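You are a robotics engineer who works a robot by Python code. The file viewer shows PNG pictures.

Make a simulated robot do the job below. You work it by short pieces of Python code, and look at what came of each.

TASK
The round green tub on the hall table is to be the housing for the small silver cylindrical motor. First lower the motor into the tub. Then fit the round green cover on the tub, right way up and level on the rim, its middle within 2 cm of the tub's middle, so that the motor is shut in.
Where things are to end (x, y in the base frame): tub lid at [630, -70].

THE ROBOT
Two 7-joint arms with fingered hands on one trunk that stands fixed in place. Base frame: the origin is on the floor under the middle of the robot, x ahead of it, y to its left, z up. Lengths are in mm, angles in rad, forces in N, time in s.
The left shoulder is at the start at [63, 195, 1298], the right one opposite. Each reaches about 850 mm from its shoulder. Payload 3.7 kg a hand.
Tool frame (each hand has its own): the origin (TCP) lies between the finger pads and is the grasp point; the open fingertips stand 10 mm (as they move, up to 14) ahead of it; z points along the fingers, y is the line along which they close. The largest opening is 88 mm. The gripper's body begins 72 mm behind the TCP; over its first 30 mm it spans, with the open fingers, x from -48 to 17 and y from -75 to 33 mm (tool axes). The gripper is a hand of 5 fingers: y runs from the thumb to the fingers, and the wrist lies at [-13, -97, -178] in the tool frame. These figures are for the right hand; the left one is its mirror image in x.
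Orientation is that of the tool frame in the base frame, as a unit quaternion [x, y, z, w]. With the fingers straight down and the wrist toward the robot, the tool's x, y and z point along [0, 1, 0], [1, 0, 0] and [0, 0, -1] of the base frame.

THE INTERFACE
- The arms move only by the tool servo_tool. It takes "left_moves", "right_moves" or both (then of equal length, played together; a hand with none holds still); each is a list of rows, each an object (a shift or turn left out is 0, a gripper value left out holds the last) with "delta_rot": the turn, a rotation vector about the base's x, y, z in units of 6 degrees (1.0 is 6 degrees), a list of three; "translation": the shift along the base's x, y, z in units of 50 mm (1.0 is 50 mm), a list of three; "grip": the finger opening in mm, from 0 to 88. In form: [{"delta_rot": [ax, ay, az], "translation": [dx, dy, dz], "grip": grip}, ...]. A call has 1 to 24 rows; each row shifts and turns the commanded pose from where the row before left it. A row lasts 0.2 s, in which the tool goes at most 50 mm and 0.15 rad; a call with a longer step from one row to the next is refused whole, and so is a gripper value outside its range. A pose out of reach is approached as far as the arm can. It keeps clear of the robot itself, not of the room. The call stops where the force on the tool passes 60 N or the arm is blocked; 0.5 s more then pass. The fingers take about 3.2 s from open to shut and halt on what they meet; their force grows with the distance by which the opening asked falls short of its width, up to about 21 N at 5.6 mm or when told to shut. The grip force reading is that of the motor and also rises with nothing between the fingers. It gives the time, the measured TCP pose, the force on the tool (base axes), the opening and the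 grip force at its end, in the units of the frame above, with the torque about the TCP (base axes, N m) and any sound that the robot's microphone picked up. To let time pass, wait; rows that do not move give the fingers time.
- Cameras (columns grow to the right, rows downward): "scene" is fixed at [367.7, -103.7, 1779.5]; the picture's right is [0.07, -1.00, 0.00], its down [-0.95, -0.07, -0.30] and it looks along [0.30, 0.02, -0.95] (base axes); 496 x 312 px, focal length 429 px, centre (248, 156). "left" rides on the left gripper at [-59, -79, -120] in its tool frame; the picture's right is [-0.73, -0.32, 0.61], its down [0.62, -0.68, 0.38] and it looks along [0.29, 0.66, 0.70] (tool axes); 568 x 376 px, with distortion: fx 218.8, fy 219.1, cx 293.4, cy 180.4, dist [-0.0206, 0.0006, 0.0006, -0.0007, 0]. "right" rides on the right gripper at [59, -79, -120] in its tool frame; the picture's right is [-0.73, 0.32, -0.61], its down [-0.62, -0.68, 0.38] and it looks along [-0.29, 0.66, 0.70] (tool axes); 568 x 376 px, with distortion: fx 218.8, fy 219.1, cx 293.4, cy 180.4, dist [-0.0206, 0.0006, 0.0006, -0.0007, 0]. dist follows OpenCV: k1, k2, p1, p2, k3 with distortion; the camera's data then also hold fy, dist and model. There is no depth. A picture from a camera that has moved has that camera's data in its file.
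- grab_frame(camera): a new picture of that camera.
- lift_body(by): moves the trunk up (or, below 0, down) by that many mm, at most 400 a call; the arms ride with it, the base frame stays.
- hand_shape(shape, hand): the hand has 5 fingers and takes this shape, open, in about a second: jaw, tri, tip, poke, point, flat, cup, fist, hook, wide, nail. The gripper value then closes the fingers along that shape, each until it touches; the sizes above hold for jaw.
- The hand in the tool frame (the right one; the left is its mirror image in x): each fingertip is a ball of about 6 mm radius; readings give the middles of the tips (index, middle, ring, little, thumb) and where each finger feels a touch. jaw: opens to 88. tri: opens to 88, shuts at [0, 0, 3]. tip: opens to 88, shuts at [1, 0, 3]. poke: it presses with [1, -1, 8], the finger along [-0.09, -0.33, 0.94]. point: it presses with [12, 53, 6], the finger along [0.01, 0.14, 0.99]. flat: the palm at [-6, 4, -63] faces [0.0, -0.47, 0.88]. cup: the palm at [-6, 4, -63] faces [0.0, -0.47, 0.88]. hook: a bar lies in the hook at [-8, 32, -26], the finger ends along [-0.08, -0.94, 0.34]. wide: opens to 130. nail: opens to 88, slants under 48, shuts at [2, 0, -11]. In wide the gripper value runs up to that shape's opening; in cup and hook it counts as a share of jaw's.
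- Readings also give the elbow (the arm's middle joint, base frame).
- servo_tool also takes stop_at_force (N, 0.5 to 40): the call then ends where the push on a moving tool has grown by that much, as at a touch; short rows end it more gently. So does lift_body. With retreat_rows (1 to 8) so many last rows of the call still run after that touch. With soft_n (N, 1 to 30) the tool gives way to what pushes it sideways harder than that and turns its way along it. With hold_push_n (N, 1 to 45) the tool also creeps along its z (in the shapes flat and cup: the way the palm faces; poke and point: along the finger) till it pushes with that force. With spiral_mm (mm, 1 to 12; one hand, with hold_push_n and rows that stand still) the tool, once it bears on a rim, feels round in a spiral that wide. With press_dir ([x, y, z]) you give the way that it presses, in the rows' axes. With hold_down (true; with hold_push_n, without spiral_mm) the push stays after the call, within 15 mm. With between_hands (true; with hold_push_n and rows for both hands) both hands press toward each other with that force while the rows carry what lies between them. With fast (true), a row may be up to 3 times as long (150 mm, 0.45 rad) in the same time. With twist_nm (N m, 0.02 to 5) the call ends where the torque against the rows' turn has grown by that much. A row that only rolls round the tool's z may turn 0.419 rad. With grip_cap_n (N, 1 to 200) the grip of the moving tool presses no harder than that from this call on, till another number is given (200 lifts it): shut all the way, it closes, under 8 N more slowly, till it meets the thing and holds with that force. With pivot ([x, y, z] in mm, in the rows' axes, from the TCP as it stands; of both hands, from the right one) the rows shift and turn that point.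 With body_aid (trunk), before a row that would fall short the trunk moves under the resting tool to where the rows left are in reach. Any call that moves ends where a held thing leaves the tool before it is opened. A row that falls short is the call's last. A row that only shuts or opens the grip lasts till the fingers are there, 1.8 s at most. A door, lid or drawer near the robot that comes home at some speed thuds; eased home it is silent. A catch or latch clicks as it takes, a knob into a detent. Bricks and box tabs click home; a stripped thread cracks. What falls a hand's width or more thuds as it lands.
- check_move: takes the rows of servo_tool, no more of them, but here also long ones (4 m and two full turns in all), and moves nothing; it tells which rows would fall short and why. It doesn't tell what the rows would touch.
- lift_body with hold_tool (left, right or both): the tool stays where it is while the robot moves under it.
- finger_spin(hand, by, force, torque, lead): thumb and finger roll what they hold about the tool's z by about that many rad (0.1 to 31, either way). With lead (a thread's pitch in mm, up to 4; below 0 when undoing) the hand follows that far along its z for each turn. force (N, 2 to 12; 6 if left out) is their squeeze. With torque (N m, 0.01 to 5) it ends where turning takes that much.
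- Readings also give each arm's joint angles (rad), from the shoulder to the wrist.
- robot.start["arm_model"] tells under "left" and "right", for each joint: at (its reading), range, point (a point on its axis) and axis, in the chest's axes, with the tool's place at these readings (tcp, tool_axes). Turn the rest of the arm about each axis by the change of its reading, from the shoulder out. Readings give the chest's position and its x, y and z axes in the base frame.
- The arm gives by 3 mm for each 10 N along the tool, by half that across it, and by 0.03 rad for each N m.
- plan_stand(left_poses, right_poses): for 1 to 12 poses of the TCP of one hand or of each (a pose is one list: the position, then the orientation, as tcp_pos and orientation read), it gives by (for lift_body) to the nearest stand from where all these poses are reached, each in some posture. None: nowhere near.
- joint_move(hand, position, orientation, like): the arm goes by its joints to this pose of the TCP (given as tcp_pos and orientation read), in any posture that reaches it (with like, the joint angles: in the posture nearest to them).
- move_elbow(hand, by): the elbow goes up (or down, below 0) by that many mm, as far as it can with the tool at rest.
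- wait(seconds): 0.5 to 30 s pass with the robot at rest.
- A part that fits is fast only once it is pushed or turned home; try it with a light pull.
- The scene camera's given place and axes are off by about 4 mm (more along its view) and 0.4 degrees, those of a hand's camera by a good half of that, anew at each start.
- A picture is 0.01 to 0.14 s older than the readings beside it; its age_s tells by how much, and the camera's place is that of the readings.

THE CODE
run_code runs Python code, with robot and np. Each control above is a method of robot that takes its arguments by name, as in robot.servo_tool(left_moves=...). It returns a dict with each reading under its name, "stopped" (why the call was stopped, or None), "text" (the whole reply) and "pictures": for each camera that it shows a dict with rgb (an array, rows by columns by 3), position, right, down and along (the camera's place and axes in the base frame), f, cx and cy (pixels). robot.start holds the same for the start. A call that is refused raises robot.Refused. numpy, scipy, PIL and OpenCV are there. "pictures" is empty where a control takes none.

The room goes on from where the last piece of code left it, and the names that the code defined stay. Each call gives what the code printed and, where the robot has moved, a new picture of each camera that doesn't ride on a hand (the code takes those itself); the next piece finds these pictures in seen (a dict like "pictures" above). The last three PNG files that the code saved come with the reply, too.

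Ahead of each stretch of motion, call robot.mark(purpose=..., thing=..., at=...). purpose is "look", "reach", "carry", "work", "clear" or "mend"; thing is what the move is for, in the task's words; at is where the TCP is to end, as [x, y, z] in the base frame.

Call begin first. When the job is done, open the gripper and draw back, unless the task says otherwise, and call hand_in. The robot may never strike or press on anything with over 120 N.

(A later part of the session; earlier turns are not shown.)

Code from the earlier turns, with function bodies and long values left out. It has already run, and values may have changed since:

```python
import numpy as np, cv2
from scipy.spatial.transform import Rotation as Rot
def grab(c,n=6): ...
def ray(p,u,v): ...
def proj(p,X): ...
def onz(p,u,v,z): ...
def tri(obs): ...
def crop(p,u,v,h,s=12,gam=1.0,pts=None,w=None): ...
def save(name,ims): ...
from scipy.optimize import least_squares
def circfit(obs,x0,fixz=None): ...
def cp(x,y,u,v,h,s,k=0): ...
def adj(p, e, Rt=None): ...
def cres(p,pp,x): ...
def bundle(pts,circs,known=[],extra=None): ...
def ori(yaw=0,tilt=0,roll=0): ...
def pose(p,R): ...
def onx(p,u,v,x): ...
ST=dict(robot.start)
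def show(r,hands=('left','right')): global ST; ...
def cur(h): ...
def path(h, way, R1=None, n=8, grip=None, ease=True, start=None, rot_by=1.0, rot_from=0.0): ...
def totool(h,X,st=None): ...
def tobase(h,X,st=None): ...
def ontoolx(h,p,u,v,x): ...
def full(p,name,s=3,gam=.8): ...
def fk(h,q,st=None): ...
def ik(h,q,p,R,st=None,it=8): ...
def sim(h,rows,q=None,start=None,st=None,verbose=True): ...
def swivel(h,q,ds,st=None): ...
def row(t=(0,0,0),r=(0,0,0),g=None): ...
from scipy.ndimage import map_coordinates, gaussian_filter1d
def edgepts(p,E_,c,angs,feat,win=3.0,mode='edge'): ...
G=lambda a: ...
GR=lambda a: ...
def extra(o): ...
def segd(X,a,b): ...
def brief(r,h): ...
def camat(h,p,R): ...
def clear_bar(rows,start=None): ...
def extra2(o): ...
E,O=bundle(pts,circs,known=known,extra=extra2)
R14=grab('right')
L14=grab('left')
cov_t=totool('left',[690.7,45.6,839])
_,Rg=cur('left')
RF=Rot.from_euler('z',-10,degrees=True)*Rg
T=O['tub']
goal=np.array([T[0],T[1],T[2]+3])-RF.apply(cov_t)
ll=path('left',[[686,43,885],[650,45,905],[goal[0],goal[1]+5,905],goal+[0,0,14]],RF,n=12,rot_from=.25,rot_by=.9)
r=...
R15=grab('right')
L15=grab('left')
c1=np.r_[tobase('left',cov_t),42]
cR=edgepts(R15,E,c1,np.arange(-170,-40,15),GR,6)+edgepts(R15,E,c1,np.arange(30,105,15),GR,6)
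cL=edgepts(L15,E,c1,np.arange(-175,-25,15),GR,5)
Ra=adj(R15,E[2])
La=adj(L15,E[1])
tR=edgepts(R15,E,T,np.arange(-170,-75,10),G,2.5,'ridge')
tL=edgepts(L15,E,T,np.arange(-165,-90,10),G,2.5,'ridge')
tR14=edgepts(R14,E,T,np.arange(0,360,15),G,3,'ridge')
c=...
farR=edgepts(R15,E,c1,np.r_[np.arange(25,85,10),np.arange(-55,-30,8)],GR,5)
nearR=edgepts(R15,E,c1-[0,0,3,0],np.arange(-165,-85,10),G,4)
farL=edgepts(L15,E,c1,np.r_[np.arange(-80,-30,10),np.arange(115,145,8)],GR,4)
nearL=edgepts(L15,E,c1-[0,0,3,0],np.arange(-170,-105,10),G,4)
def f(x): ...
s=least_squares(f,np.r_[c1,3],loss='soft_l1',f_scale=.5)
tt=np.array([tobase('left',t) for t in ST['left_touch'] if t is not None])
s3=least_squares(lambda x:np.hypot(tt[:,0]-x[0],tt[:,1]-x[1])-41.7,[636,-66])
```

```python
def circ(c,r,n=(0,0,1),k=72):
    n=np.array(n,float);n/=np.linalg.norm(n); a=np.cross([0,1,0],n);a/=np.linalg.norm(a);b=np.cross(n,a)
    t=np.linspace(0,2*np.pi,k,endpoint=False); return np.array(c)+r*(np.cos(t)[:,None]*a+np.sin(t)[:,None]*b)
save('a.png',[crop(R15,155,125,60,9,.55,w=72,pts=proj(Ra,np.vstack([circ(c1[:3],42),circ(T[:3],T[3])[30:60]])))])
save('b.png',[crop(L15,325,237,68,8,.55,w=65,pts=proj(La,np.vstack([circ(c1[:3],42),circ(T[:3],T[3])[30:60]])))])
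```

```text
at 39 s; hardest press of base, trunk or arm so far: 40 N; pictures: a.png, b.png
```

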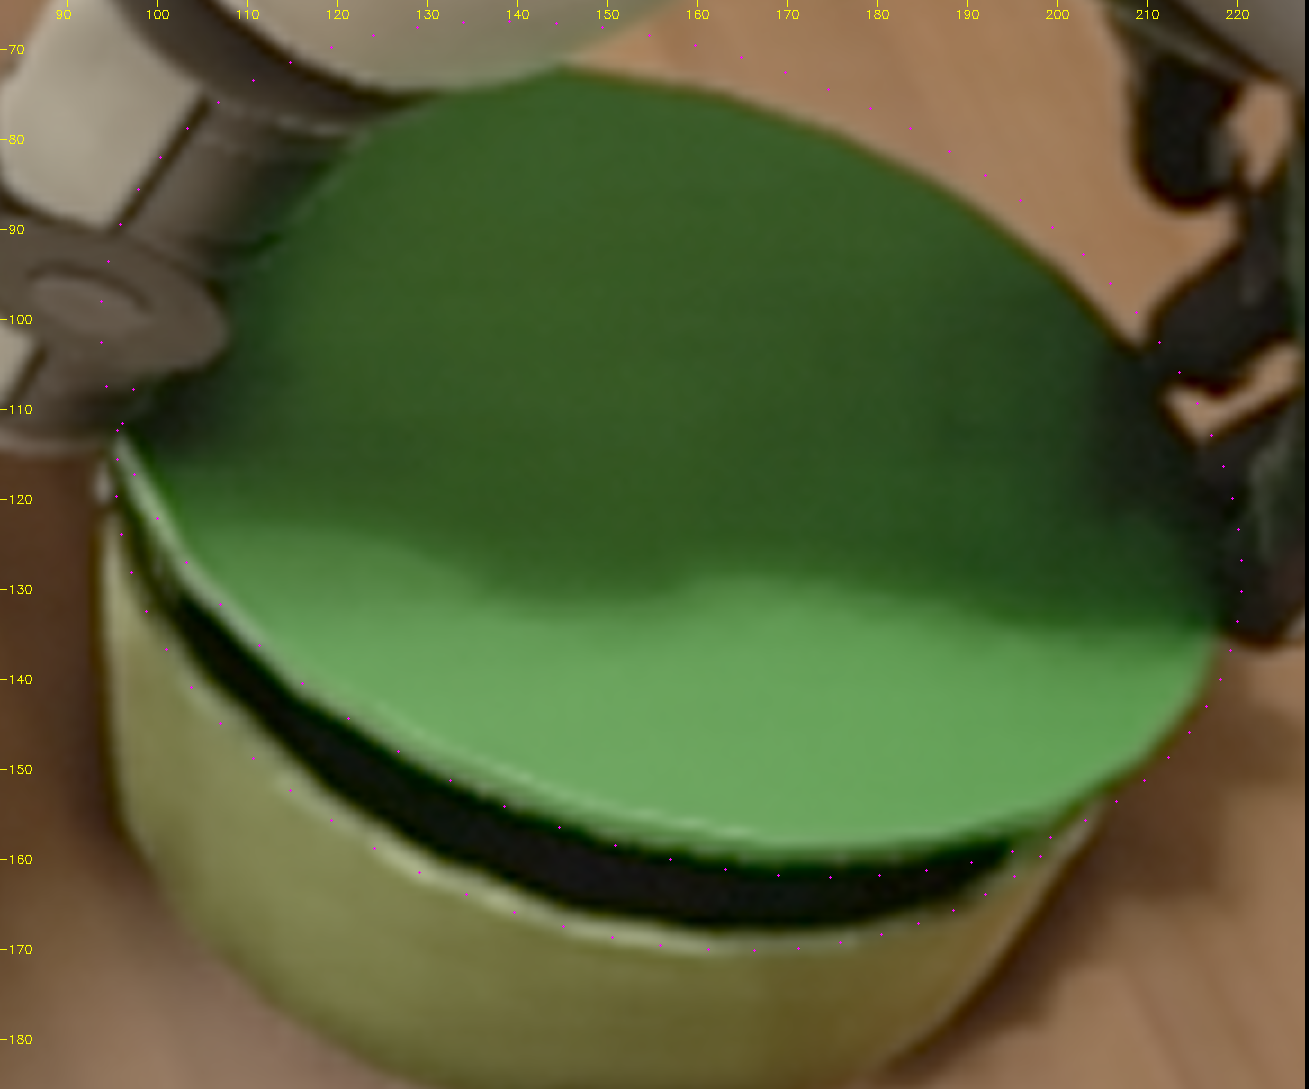

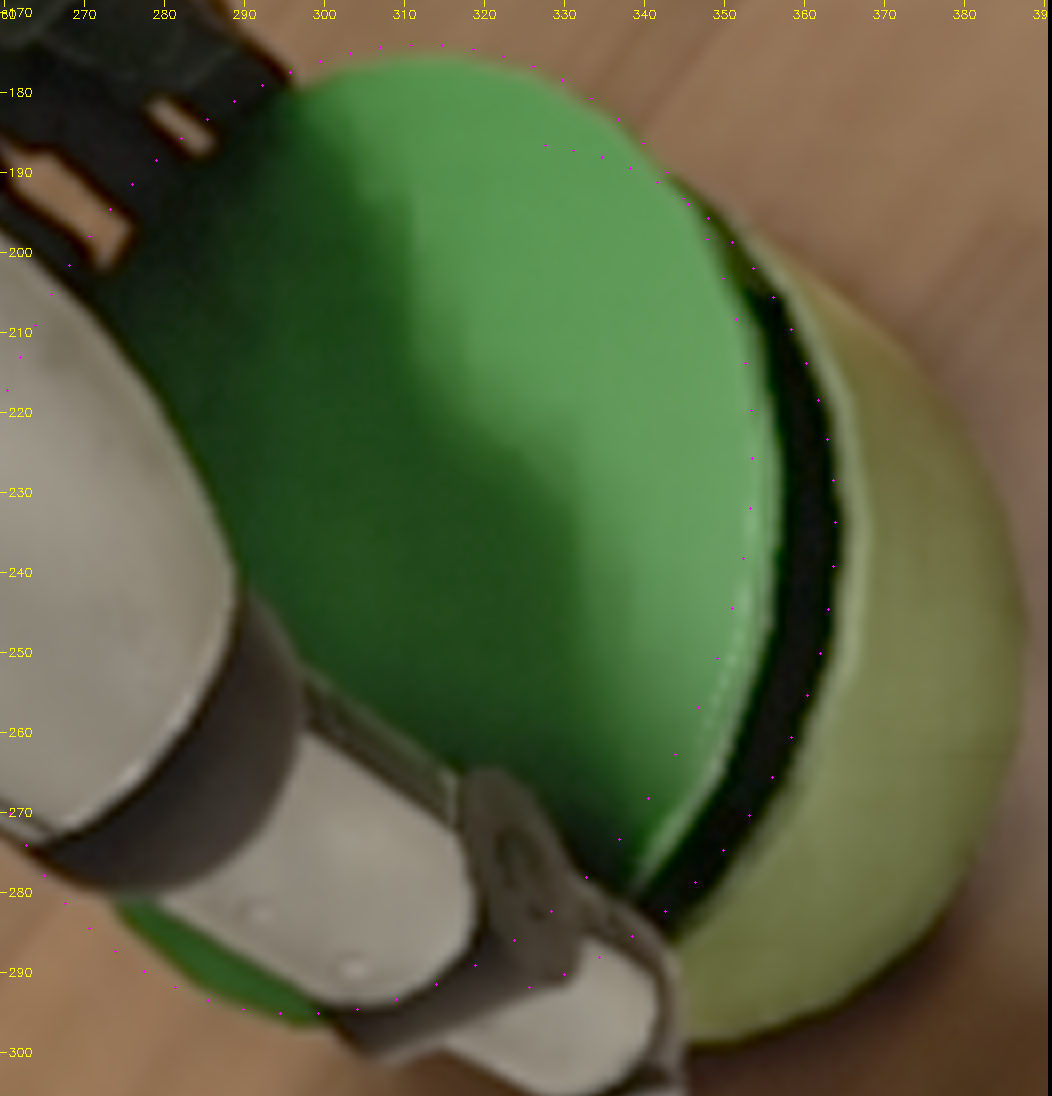

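```python
pR=[(83-.5+x/9,65-.5+y/9) for x,y in [(580,67),(720,94),(850,142),(960,200),(1060,275),(1120,335),(1195,440),(1217,640),(1195,700),(1145,758),(1060,806),(950,833),(830,842),(700,830),(570,796),(430,740),(300,666),(200,572),(140,480)]]
pL=[(260-.5+x/8,169-.5+y/8) for x,y in [(130,245),(212,148),(300,90),(370,63),(440,54),(520,68),(600,112),(665,175),(720,260),(755,360),(765,480),(757,600),(730,720),(690,805),(650,862),(115,908),(170,962),(235,1003),(300,1021)]]
def tres(p,pp,c,r,n):
    C=proj(p,circ(c,r,n,1440)); out=[]
    for q in pp:
        i=np.linalg.norm(C-q,axis=1).argmin(); a=C[(i+1)%1440]-C[i-1]; out.append((q-C[i])@np.array([a[1],-a[0]])/np.linalg.norm(a))
    return out
for nm,obs in (('both',[(Ra,pR),(La,pL)]),('R',[(Ra,pR)]),('L',[(La,pL)])):
    s=least_squares(lambda x:sum([tres(p,pp,x[:3],x[5],(x[3],x[4],1)) for p,pp in obs],[])+[(x[5]-41.7)*2,(x[2]-888)*.7],[636,-65,888,0,.05,41.7],x_scale=[1,1,1,.02,.02,1])
    print(nm,s.x.round(3),'tilt deg',np.degrees(s.x[3:5]).round(1),np.sqrt(np.mean(s.fun**2)).round(2))
    if nm=='both': CF=s.x.copy()
tl_=[(260-.5+x/8,169-.5+y/8) for x,y in [(795,295),(840,400),(857,520),(848,650),(810,745),(770,830),(715,910)]]
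s=least_squares(lambda x:cres(La,tl_,[x[0],x[1],T[2],T[3]]),T[:2]);print('tub in L',s.x.round(1),s.fun.round(1))
```

```text
both [ 6.35069e+02 -6.46940e+01  8.87159e+02  0.00000e+00  9.30000e-02
  4.14550e+01] tilt deg [0.  5.3] 1.46
R [ 6.36024e+02 -6.43150e+01  8.87924e+02  3.20000e-02  1.01000e-01
  4.16650e+01] tilt deg [1.8 5.8] 0.23
L [ 6.33767e+02 -6.54150e+01  8.87019e+02  9.00000e-03  9.50000e-02
  4.13430e+01] tilt deg [0.5 5.5] 0.34
tub in L [632.2 -66.4] [-0.5 -0.1  0.3 -0.1  0.9  0.2 -0.9]
at 39 s; hardest press of base, trunk or arm so far: 40 N; pictures: none, as the robot has not moved
```

```python
cc=np.array([636.0,-64.4,887.5]); cov_t=totool('left',cc); p,R=cur('left'); n_t=R.inv().apply([0.02,0.098,1])
dR=Rot.from_rotvec([0.098,-0.02,0]); RF=dR*R
g1=np.array([634.3,-65.5,883.5])-RF.apply(cov_t)
r=robot.servo_tool(left_moves=path('left',[g1],RF,n=4),stop_at_force=3); brief(r,'left')
R16=grab('right'); R16['cam']=2; ST16=dict(ST); L16=grab('left'); L16['cam']=1
Ra=adj(R16,E[2]);La=adj(L16,E[1])
c2=tobase('left',cov_t); n2=cur('left')[1].apply(n_t); print(g1,c2,n2)
save('a.png',[crop(R16,155,125,60,9,.55,w=72,pts=proj(Ra,np.vstack([circ(c2,41.7,n2),circ(T[:3],T[3])[30:60]])))])
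off=np.array([-2.1,-.9,0])
save('b.png',[crop(L16,325,237,68,8,.55,w=65,pts=proj(La,off+np.vstack([circ(c2,41.4,n2),circ(T[:3],T[3])[30:60]])))])
```

```text
time: 39.9
left_tcp_pos: [634.5, -71.3, 885.4]
left_orientation: [0.806, 0.589, 0.046, -0.023]
left_wrist_force: [0.0, 0.5, -0.3]
left_wrist_torque: [0.01, 0.0, 0.01]
left_finger_gap: 80.5
left_gripper_force: 8.2
left_shape: wide
left_fingertips: [[-5.0, 41.6, 3.4], [9.6, 42.7, 3.2], [22.7, 38.7, -0.1], [35.1, 35.2, -10.1], [-0.1, -48.1, 2.2]]
left_touch: [[-4.1, 37.8, 3.2], [9.1, 38.7, 3.4], [20.5, 34.7, 3.0], -, [0.1, -44.1, 3.1]]
left_joint angles: [1.401, 0.168, -1.059, 1.857, 0.375, -1.731, 0.831]
left_elbow: [458.8, 223.3, 933.5]
left joints allow a turn about the tool's z of: [3.316, -0.524]
chest position: [166.3, 0.6, 1132.8]
hardest press of base, trunk or arm so far: 40 N
stops so far: 2
other elbow [380.1, -320.2, 884.5]

[635.0702052  -70.04599452 884.77699562] [633.7144837  -66.76312876 884.10009098] [-0.00826963  0.00331676  1.00495005]
at 40 s; hardest press of base, trunk or arm so far: 40 N; pictures: scene, a.png, b.png
```

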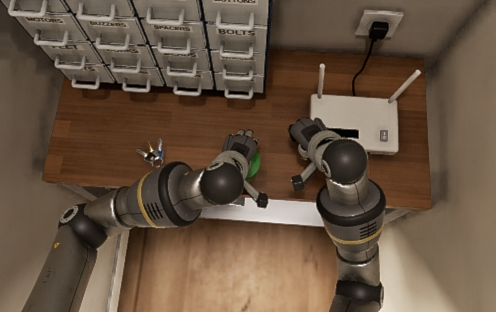

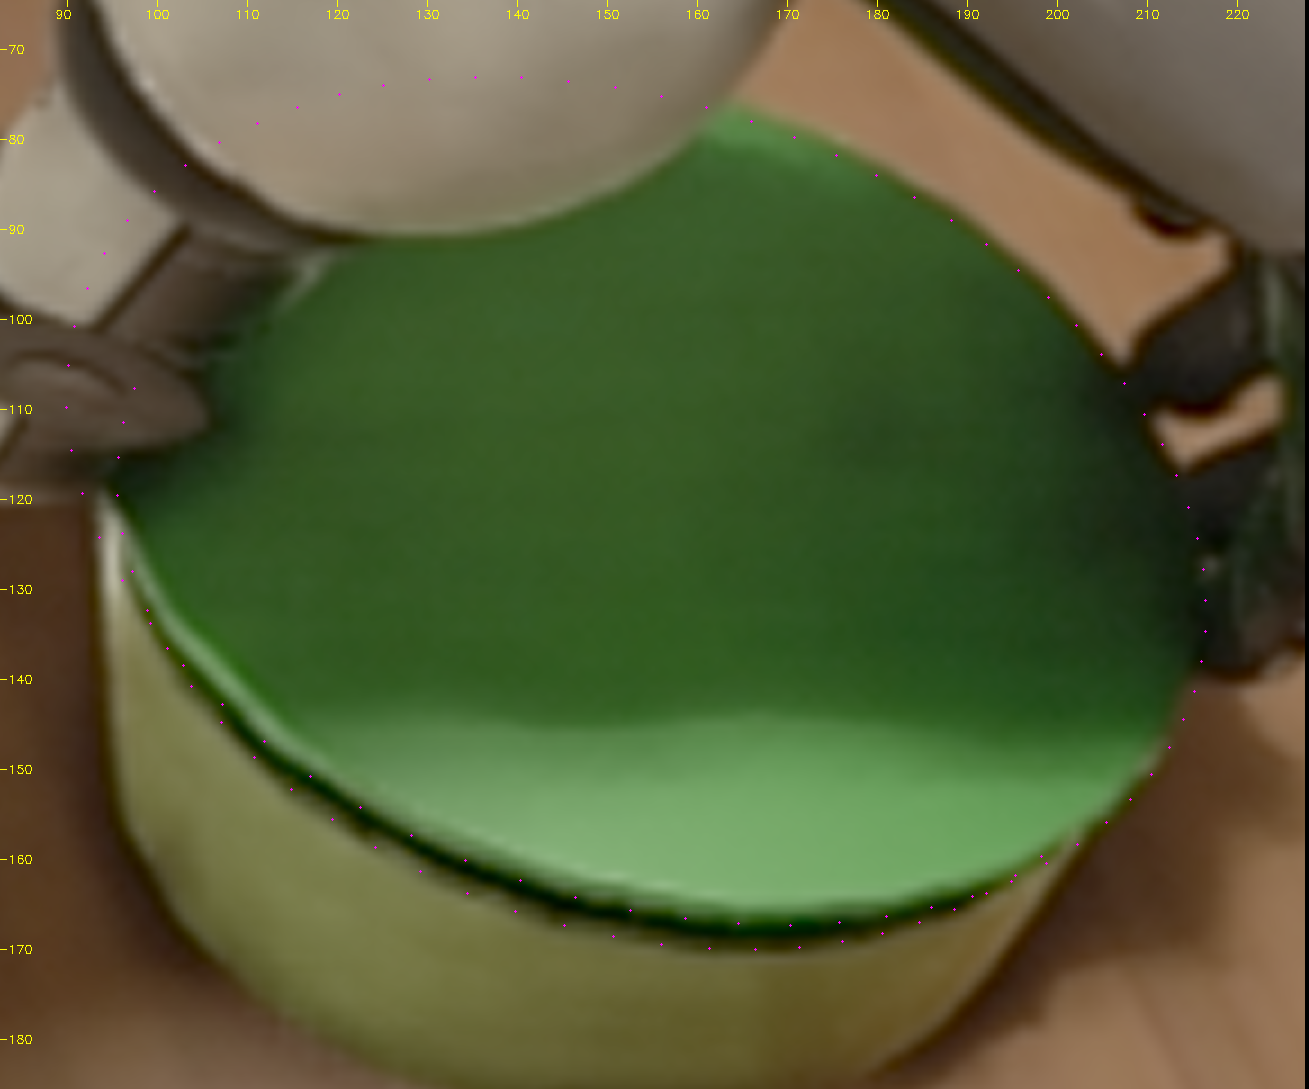

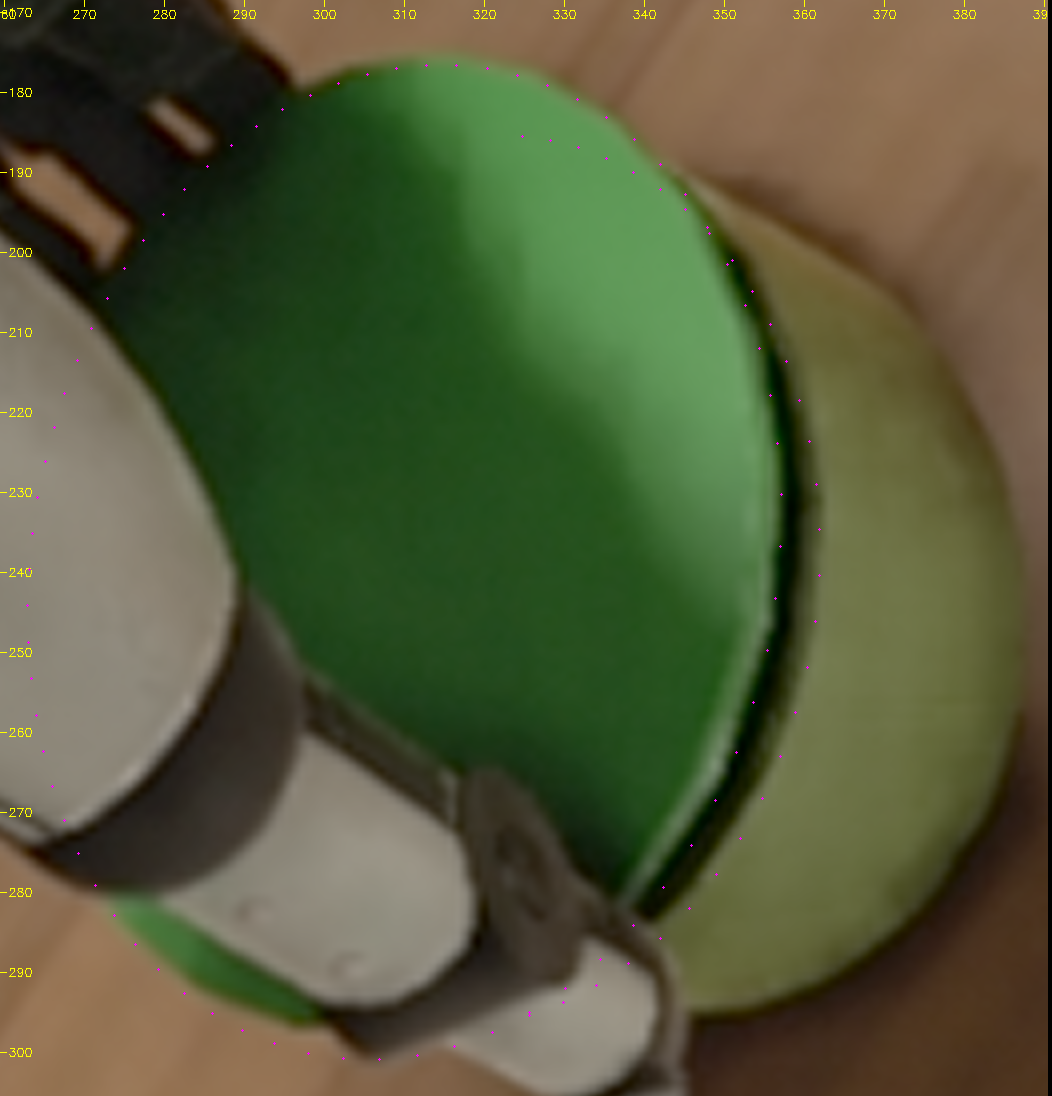

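```python
r=robot.servo_tool(left_moves=[row((0.2,0.6,-2.5))]+[row((0,0,-2))]*6,stop_at_force=3); brief(r,'left')
R17=grab('right'); R17['cam']=2; ST17=dict(ST); L17=grab('left'); L17['cam']=1
Ra=adj(R17,E[2]);La=adj(L17,E[1])
c2=tobase('left',cov_t); n2=cur('left')[1].apply(n_t); print(c2,n2)
if r.get('left_touch'): print([None if t is None else tobase('left',t).round(1) for t in r['left_touch']])
seat=np.array([634.2,-65.5,874.8])
save('a.png',[crop(R17,155,125,60,9,.55,w=72,pts=proj(Ra,circ(seat,41.7)))])
save('b.png',[crop(L17,325,237,68,8,.55,w=65,pts=proj(La,off+circ(seat,41.4)))])
```

```text
time: 41.5
left_tcp_pos: [634.3, -71.0, 879.8]
left_orientation: [0.807, 0.588, 0.046, -0.022]
left_wrist_force: [-0.1, 0.4, 1.0]
left_wrist_torque: [-0.03, -0.05, 0.01]
left_finger_gap: 80.6
left_gripper_force: 8.3
left_shape: wide
left_fingertips: [[-5.0, 41.6, 3.4], [8.8, 41.6, 3.5], [22.7, 38.7, -0.1], [35.1, 35.2, -10.1], [-0.7, -49.1, 2.7]]
left_touch: [[-3.5, 37.6, 3.1], [8.6, 38.0, 2.8], [20.8, 34.6, 0.9], -, [-0.5, -45.1, 3.7]]
left_joint angles: [1.391, 0.171, -1.065, 1.855, 0.363, -1.717, 0.831]
left_elbow: [457.3, 227.2, 929.2]
left joints allow a turn about the tool's z of: [3.316, -0.524]
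chest position: [166.2, 0.6, 1132.8]
hardest press of base, trunk or arm so far: 40 N
stops so far: 2
stopped in row 6 (left hand): the force on the tool changed by as much as was asked; the commanded pose now lies on the row's line, as far along as the tool got
other elbow [380.1, -320.2, 884.5]

[633.528924   -66.46292744 878.49217187] [-0.00930353  0.00491679  1.00493446]
[array([669.2, -85.6, 877.1]), array([673.2, -74.3, 878.6]), array([673.6, -61.8, 881.6]), None, array([591.4, -57.3, 875.2])]
at 42 s; hardest press of base, trunk or arm so far: 40 N; pictures: scene, a.png, b.png
```

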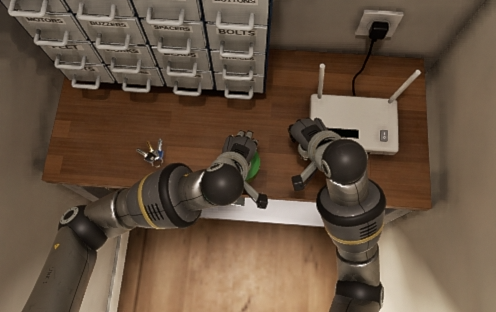

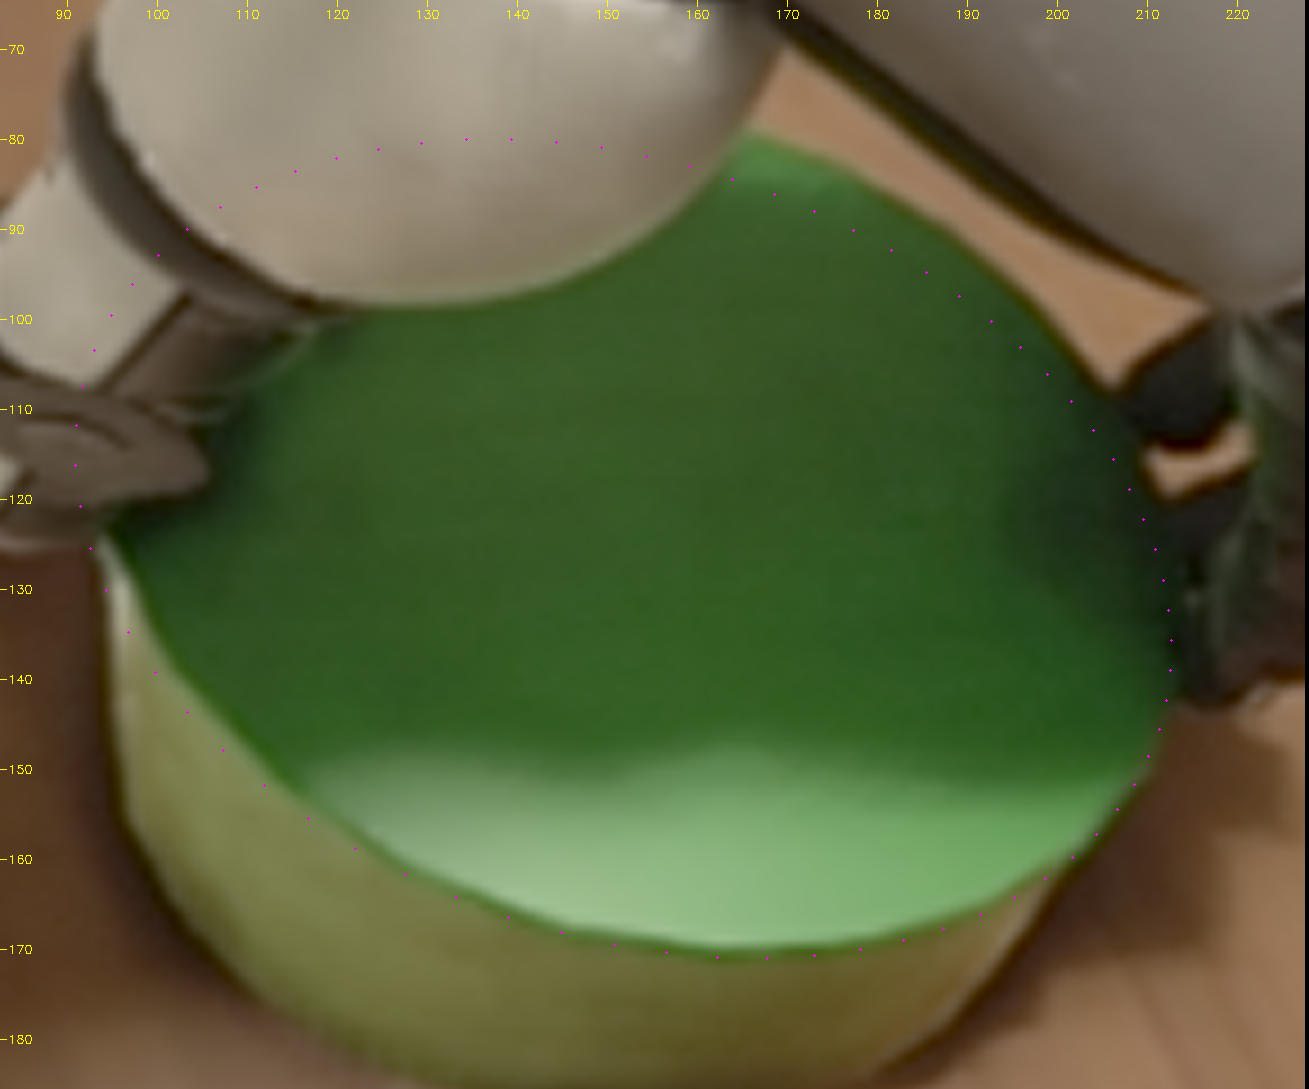

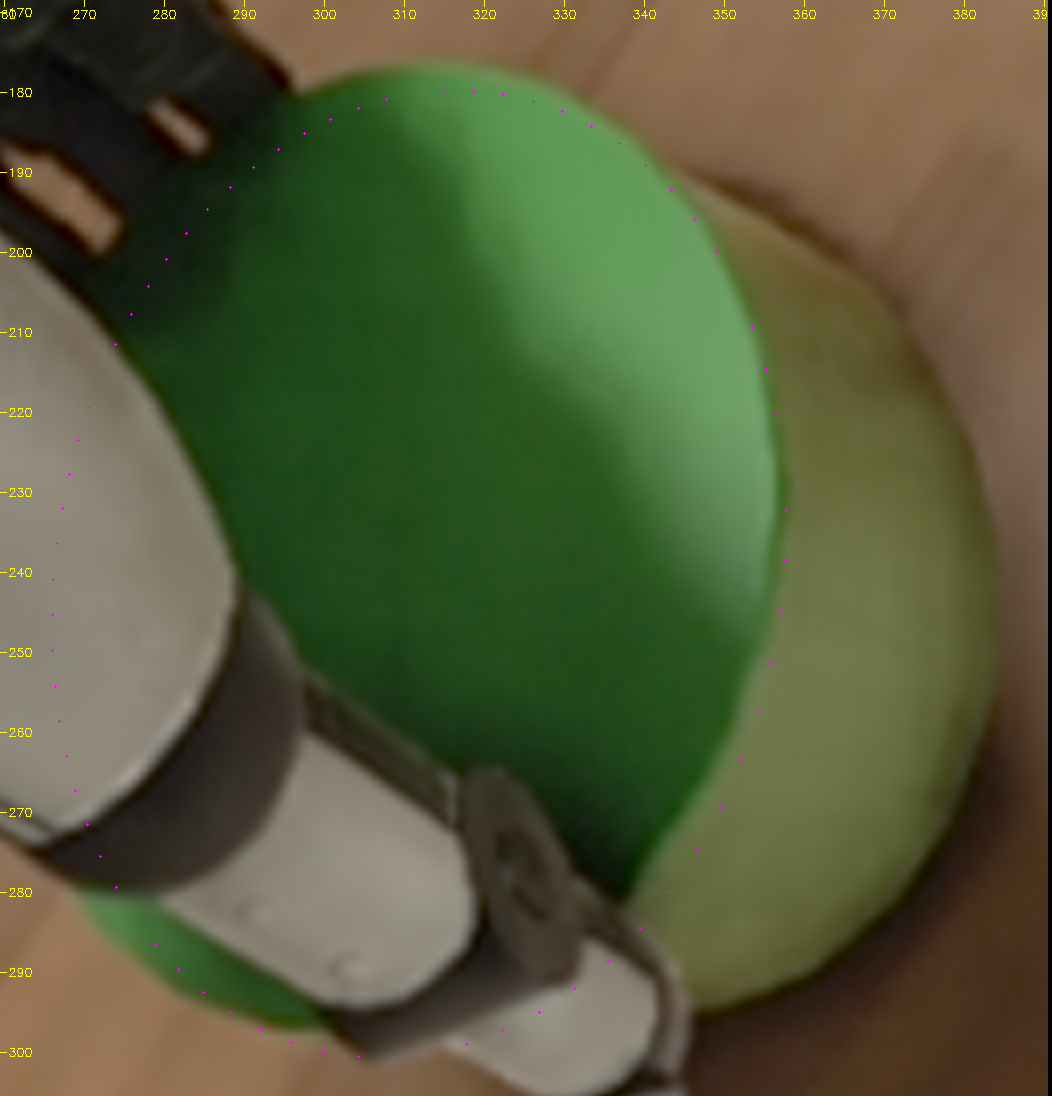

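```python
def fitcov(obs,c0,zw=.7):
    s=least_squares(lambda x:sum([tres(p,pp,x[:3]+o,x[5],(x[3],x[4],1)) for p,pp,o in obs],[])+[(x[5]-41.6)*3,(x[2]-c0[2])*zw],list(c0)+[0.01,-.01,41.6],x_scale=[1,1,1,.02,.02,1])
    print(s.x[[0,1,2,5]].round(1),'tilt deg',np.degrees(s.x[3:5]).round(1),np.sqrt(np.mean(s.fun**2)).round(2)); return s.x
pR=[(83-.5+x/9,65-.5+y/9) for x,y in [(755,130),(850,170),(960,238),(1040,305),(1100,380),(1160,490),(1180,680),(1152,760),(1085,842),(1000,900),(900,935),(750,952),(570,928),(420,875),(300,792),(180,675),(125,570)]]
pL=[(260-.5+x/8,169-.5+y/8) for x,y in [(120,240),(212,145),(300,95),(370,67),(450,60),(530,75),(610,120),(670,178),(725,270),(762,370),(778,490),(765,620),(725,745),(680,820),(645,868),(78,895),(120,945),(180,995),(290,1028)]]
z3=np.zeros(3)
fitcov([(Ra,pR,z3)],[634,-66,879]);fitcov([(La,pL,off)],[634,-66,879]);x17=fitcov([(Ra,pR,z3),(La,pL,off)],[634,-66,879],.2)
# has the tub moved? compare its lower outline before and now
TB=O['tubbase']
for p in (R14,R16,R17):
    e=edgepts(p,E,TB,np.arange(-170,-80,10),GR,4); s=least_squares(lambda x:cres(adj(p,E[2]),e,[x[0],x[1],TB[2],TB[3]]),TB[:2]);print(s.x.round(2),len(e))
```

```text
[634.8 -65.5 878.5  41.5] tilt deg [-1.7 -4.8] 0.25
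[635.5 -66.7 879.   41.6] tilt deg [-2.3 -3.8] 0.31
[634.  -67.3 880.8  41. ] tilt deg [-2.1 -3.5] 0.5
[634.13 -65.48] 9
[633.76 -65.85] 9
[633.49 -65.24] 9
at 42 s; hardest press of base, trunk or arm so far: 40 N; pictures: none, as the robot has not moved
```

```python
robot.mark(purpose='work',thing='round green cover',at=[633,-73,876])
r=robot.servo_tool(left_moves=[row((-0.5,-1.2,0)),row((-0.4,-1.0,0))]+[row()]*4,hold_push_n=3,press_dir=[0,0,-1]); brief(r,'left')
R18=grab('right'); R18['cam']=2; ST18=dict(ST); L18=grab('left'); L18['cam']=1
Ra=adj(R18,E[2]);La=adj(L18,E[1])
c2=tobase('left',cov_t); print(c2)
if r.get('left_touch'): print([None if t is None else tobase('left',t).round(1) for t in r['left_touch']])
def tubxy(p):
    e=edgepts(p,E,TB,np.arange(-170,-80,10),GR,5); s=least_squares(lambda x:cres(adj(p,E[2]),e,[x[0],x[1],TB[2],TB[3]]),TB[:2]);print('tub',s.x.round(2),len(e)); return s.x
seat=np.r_[tubxy(R18),875]
save('a.png',[crop(R18,155,125,60,9,.55,w=72,pts=proj(Ra,circ(seat,41.6)))])
save('b.png',[crop(L18,325,237,68,8,.55,w=65,pts=proj(La,off+circ(seat,41.4)))])
```

```text
time: 43.0
left_tcp_pos: [632.3, -73.8, 878.9]
left_orientation: [0.807, 0.589, 0.047, -0.023]
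left_wrist_force: [0.1, 0.1, 3.5]
left_mean force: [0.71, 0.52, 2.91]
left_wrist_torque: [-0.03, -0.07, 0.01]
left_finger_gap: 80.6
left_gripper_force: 8.4
left_shape: wide
left_fingertips: [[-5.0, 41.6, 3.4], [8.8, 41.6, 3.5], [22.7, 38.7, -0.1], [35.1, 35.2, -10.1], [-0.7, -49.1, 2.7]]
left_touch: [[-4.0, 37.9, 3.0], [9.3, 38.2, 3.2], [21.5, 34.8, 0.2], -, [-0.1, -44.0, 2.7]]
left_joint angles: [1.389, 0.168, -1.068, 1.855, 0.36, -1.719, 0.834]
left_elbow: [455.3, 222.9, 934.1]
left joints allow a turn about the tool's z of: [3.316, -0.524]
chest position: [166.1, 0.7, 1132.8]
hardest press of base, trunk or arm so far: 40 N
stops so far: 2
other elbow [380.1, -320.2, 884.5]

[631.52201077 -69.26070276 877.60403962]
[array([667.3, -88.9, 876.2]), array([671.6, -76.4, 877.4]), array([671.9, -64. , 881.5]), None, array([590.5, -60.2, 875.4])]
tub [633.39 -67.24] 9
at 43 s; hardest press of base, trunk or arm so far: 40 N; pictures: scene, a.png, b.png
```

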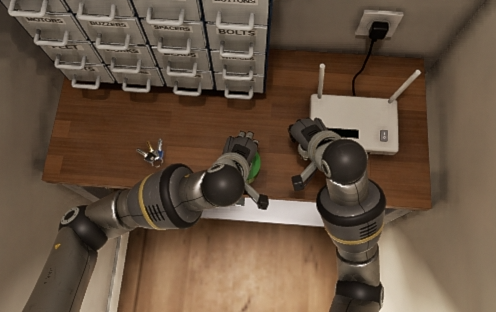

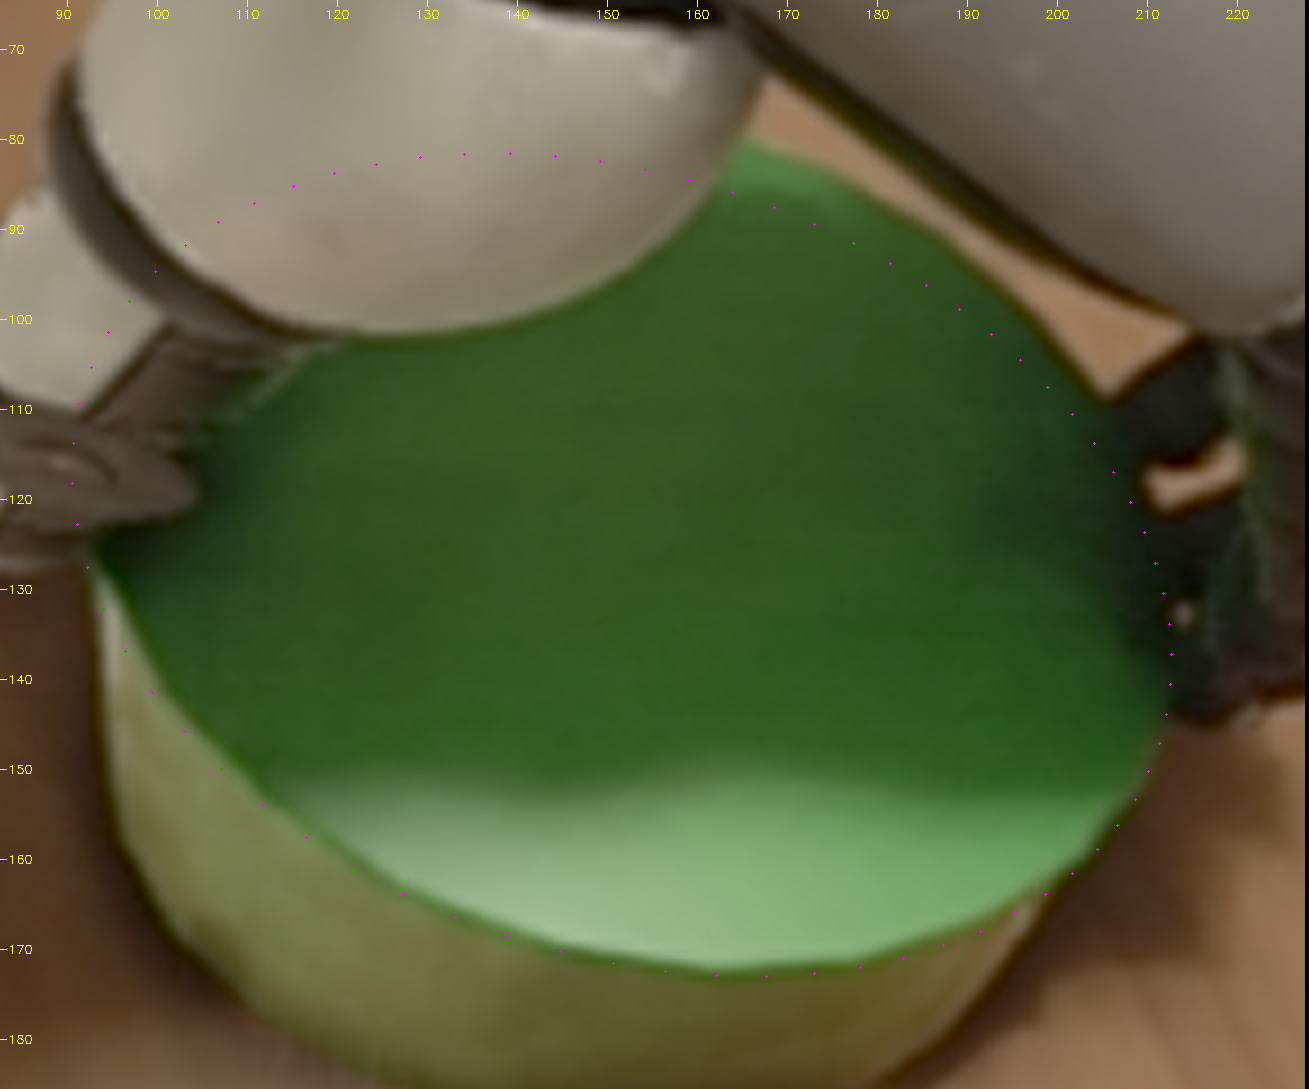

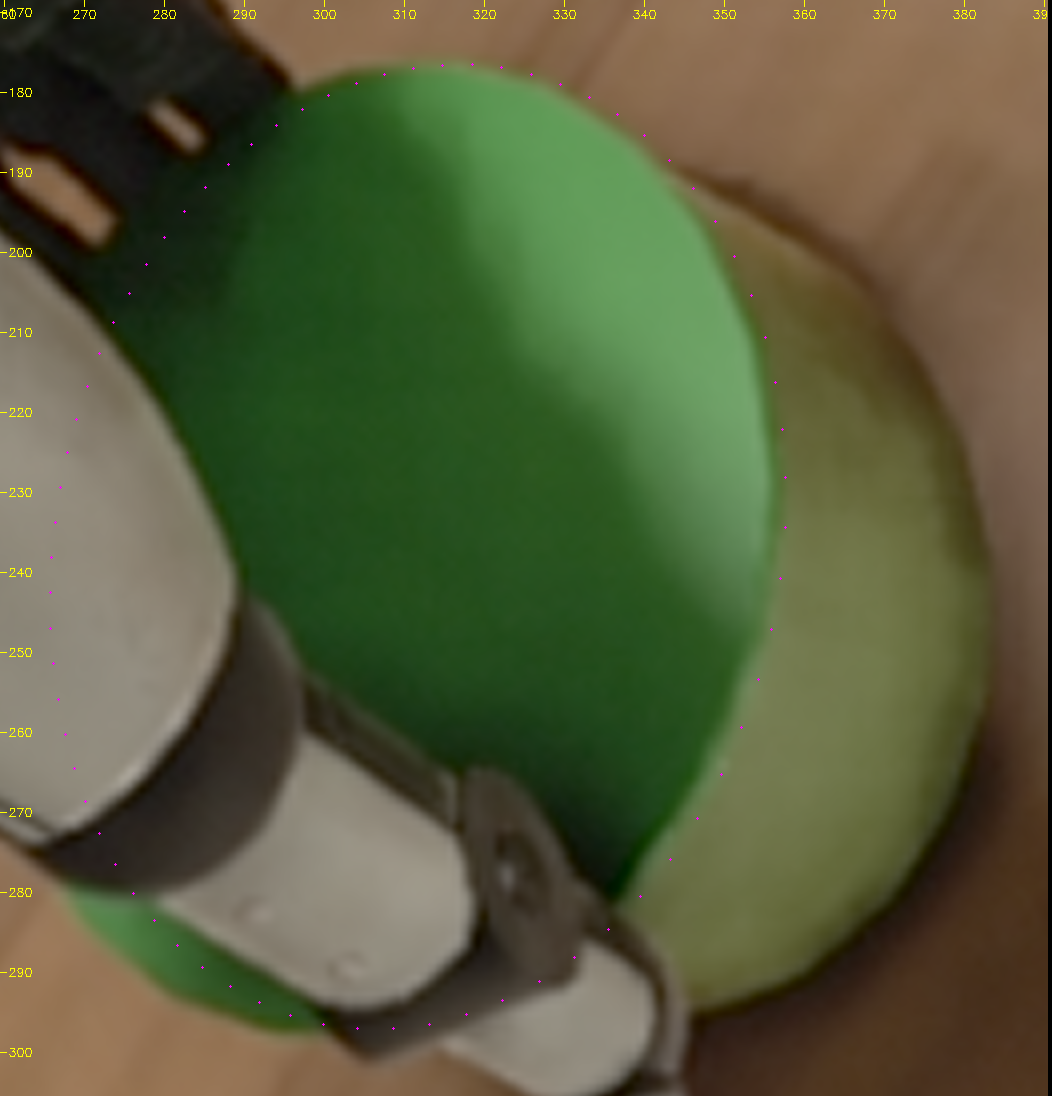

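```python
def outline(p,C3):
    Q=proj(p,C3).astype(np.float32); return cv2.convexHull(Q)[:,0,:].astype(float)
def sdist(H,Q):
    A=H;B=np.roll(H,-1,0);D=B-A;Ln=np.linalg.norm(D,axis=1);ok=Ln>1e-3;A=A[ok];D=D[ok]/Ln[ok,None]
    N=np.c_[D[:,1],-D[:,0]]; 
    if ((H.mean(0)-A[0])@N[0])>0: N=-N
    return np.array([((q-A)*N).sum(1).max() for q in np.array(Q)])
def tubmodel(xy,r=40.4): return np.vstack([circ([xy[0],xy[1],831],r,k=180),circ([xy[0],xy[1],872],r,k=180)])
def covmodel(c,n,r=41.6,t=2.5):
    n=np.array(n,float);n/=np.linalg.norm(n); return np.vstack([circ(c,r,n,180),circ(np.array(c)-t*n,r,n,180)])
def sample_edges(p,H,F,keep,step=6,win=4):
    Hc=np.vstack([H,H[:1]]); L=np.r_[0,np.cumsum(np.linalg.norm(np.diff(Hc,axis=0),axis=1))]; out=[]
    at=lambda s:np.array([np.interp(s%L[-1],L,Hc[:,0]),np.interp(s%L[-1],L,Hc[:,1])])
    for s0 in np.arange(0,L[-1],step):
        q=at(s0)
        if not keep(*q): continue
        a=at(s0+2)-at(s0-2); n=np.array([a[1],-a[0]])/np.linalg.norm(a)
        if n@(q-H.mean(0))<0:n=-n
        s=np.arange(-win,win+.01,.1);Q=q+s[:,None]*n
        v=sum(map_coordinates(F,[Q[:,1]+k*n[0],Q[:,0]-k*n[1]],order=3) for k in (-1,0,1)); g=-gaussian_filter1d(v,5,order=1); i=g.argmax()
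        if 3<i<len(s)-4: out.append(Q[i])
    return np.array(out)
def measure(R_,L_,txy,c,n,name):
    ims=[]
    for p,o in ((R_,z3),(L_,off)):
        pa=adj(p,E[p['cam']]); F=p['rgb'][...,1]-p['rgb'][...,0]
        Hc=outline(pa,covmodel(c+o,n)); Ht=outline(pa,tubmodel(np.array(txy)+o[:2]))
        et=sample_edges(p,Ht,F,lambda u,v:sdist(Hc,[(u,v)])[0]>4)
        keep=(lambda u,v:(v>130 and u<200) or (v>147) or (170<u<203 and v<105)) if p['cam']==2 else (lambda u,v:(u>300 and v<270) or (u<297 and v>283))
        ec=sample_edges(p,Hc,F,keep)
        st=least_squares(lambda x:np.r_[sdist(outline(pa,tubmodel(x[:2]+o[:2],x[2])),et),(x[2]-40.3)*3],np.r_[txy,40.3],diff_step=[1e-4,1e-3,1e-3],loss='soft_l1',f_scale=.5)
        sc=least_squares(lambda x:np.r_[sdist(outline(pa,covmodel(np.array([x[0],x[1],c[2]])+o,[x[2]-1,x[3]-1,1],x[4])),ec),(x[4]-41.6)*3],[c[0],c[1],1+n[0],1+n[1],41.6],diff_step=[1e-4,1e-3,2e-3,2e-3,1e-3],loss='soft_l1',f_scale=.5)
        print('RL'[2-p['cam']],'tub',st.x.round(1),'rms',st.fun.std().round(2),'| cover',sc.x[[0,1,4]].round(1),'tilt',np.degrees(sc.x[2:4]-1).round(1),'rms',sc.fun.std().round(2),'| lip offset',(sc.x[:2]-9*(sc.x[2:4]-1)-st.x[:2]).round(1))
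        ims.append(crop(p,*((155,135) if p['cam']==2 else (325,237)),68,5,.55,w=70,pts=np.vstack([et,ec])))
    save(name,ims)
measure(R16,L16,[634,-65.5],np.array([634,-66,884.1]),[0,0,1],'a.png')
measure(R17,L17,[634,-65.5],np.array([634.8,-65.5,878.6]),[-.03,-.08,1],'b.png')
measure(R18,L18,[633,-67.2],np.array([633.5,-67.5,878.3]),[-.03,-.09,1],'c.png')
```

```text
R tub [634.7 -65.3  40.4] rms 1.76 | cover [634.6 -65.   41.6] tilt [-0.9  0.9] rms 0.23 | lip offset [0.  0.2]
L tub [634.4 -64.2  40.5] rms 1.36 | cover [635.7 -66.5  41.4] tilt [-1.4  0.8] rms 0.34 | lip offset [ 1.5 -2.5]
R tub [635.4 -65.6  40.8] rms 1.53 | cover [634.6 -65.   41.6] tilt [-2.6 -3. ] rms 0.2 | lip offset [-0.4  1.1]
L tub [634.  -64.5  40.3] rms 1.52 | cover [636.  -66.1  41.7] tilt [-2.7 -3. ] rms 0.23 | lip offset [ 2.4 -1.1]
R tub [635.5 -65.4  42.5] rms 1.91 | cover [633.6 -66.3  41.6] tilt [-3.2 -3.3] rms 0.17 | lip offset [-1.4 -0.4]
L tub [633.9 -65.9  40.4] rms 2.21 | cover [634.4 -65.7  41.7] tilt [-2.8 -3.8] rms 0.19 | lip offset [0.9 0.8]
at 43 s; hardest press of base, trunk or arm so far: 40 N; pictures: a.png, b.png, c.png
```

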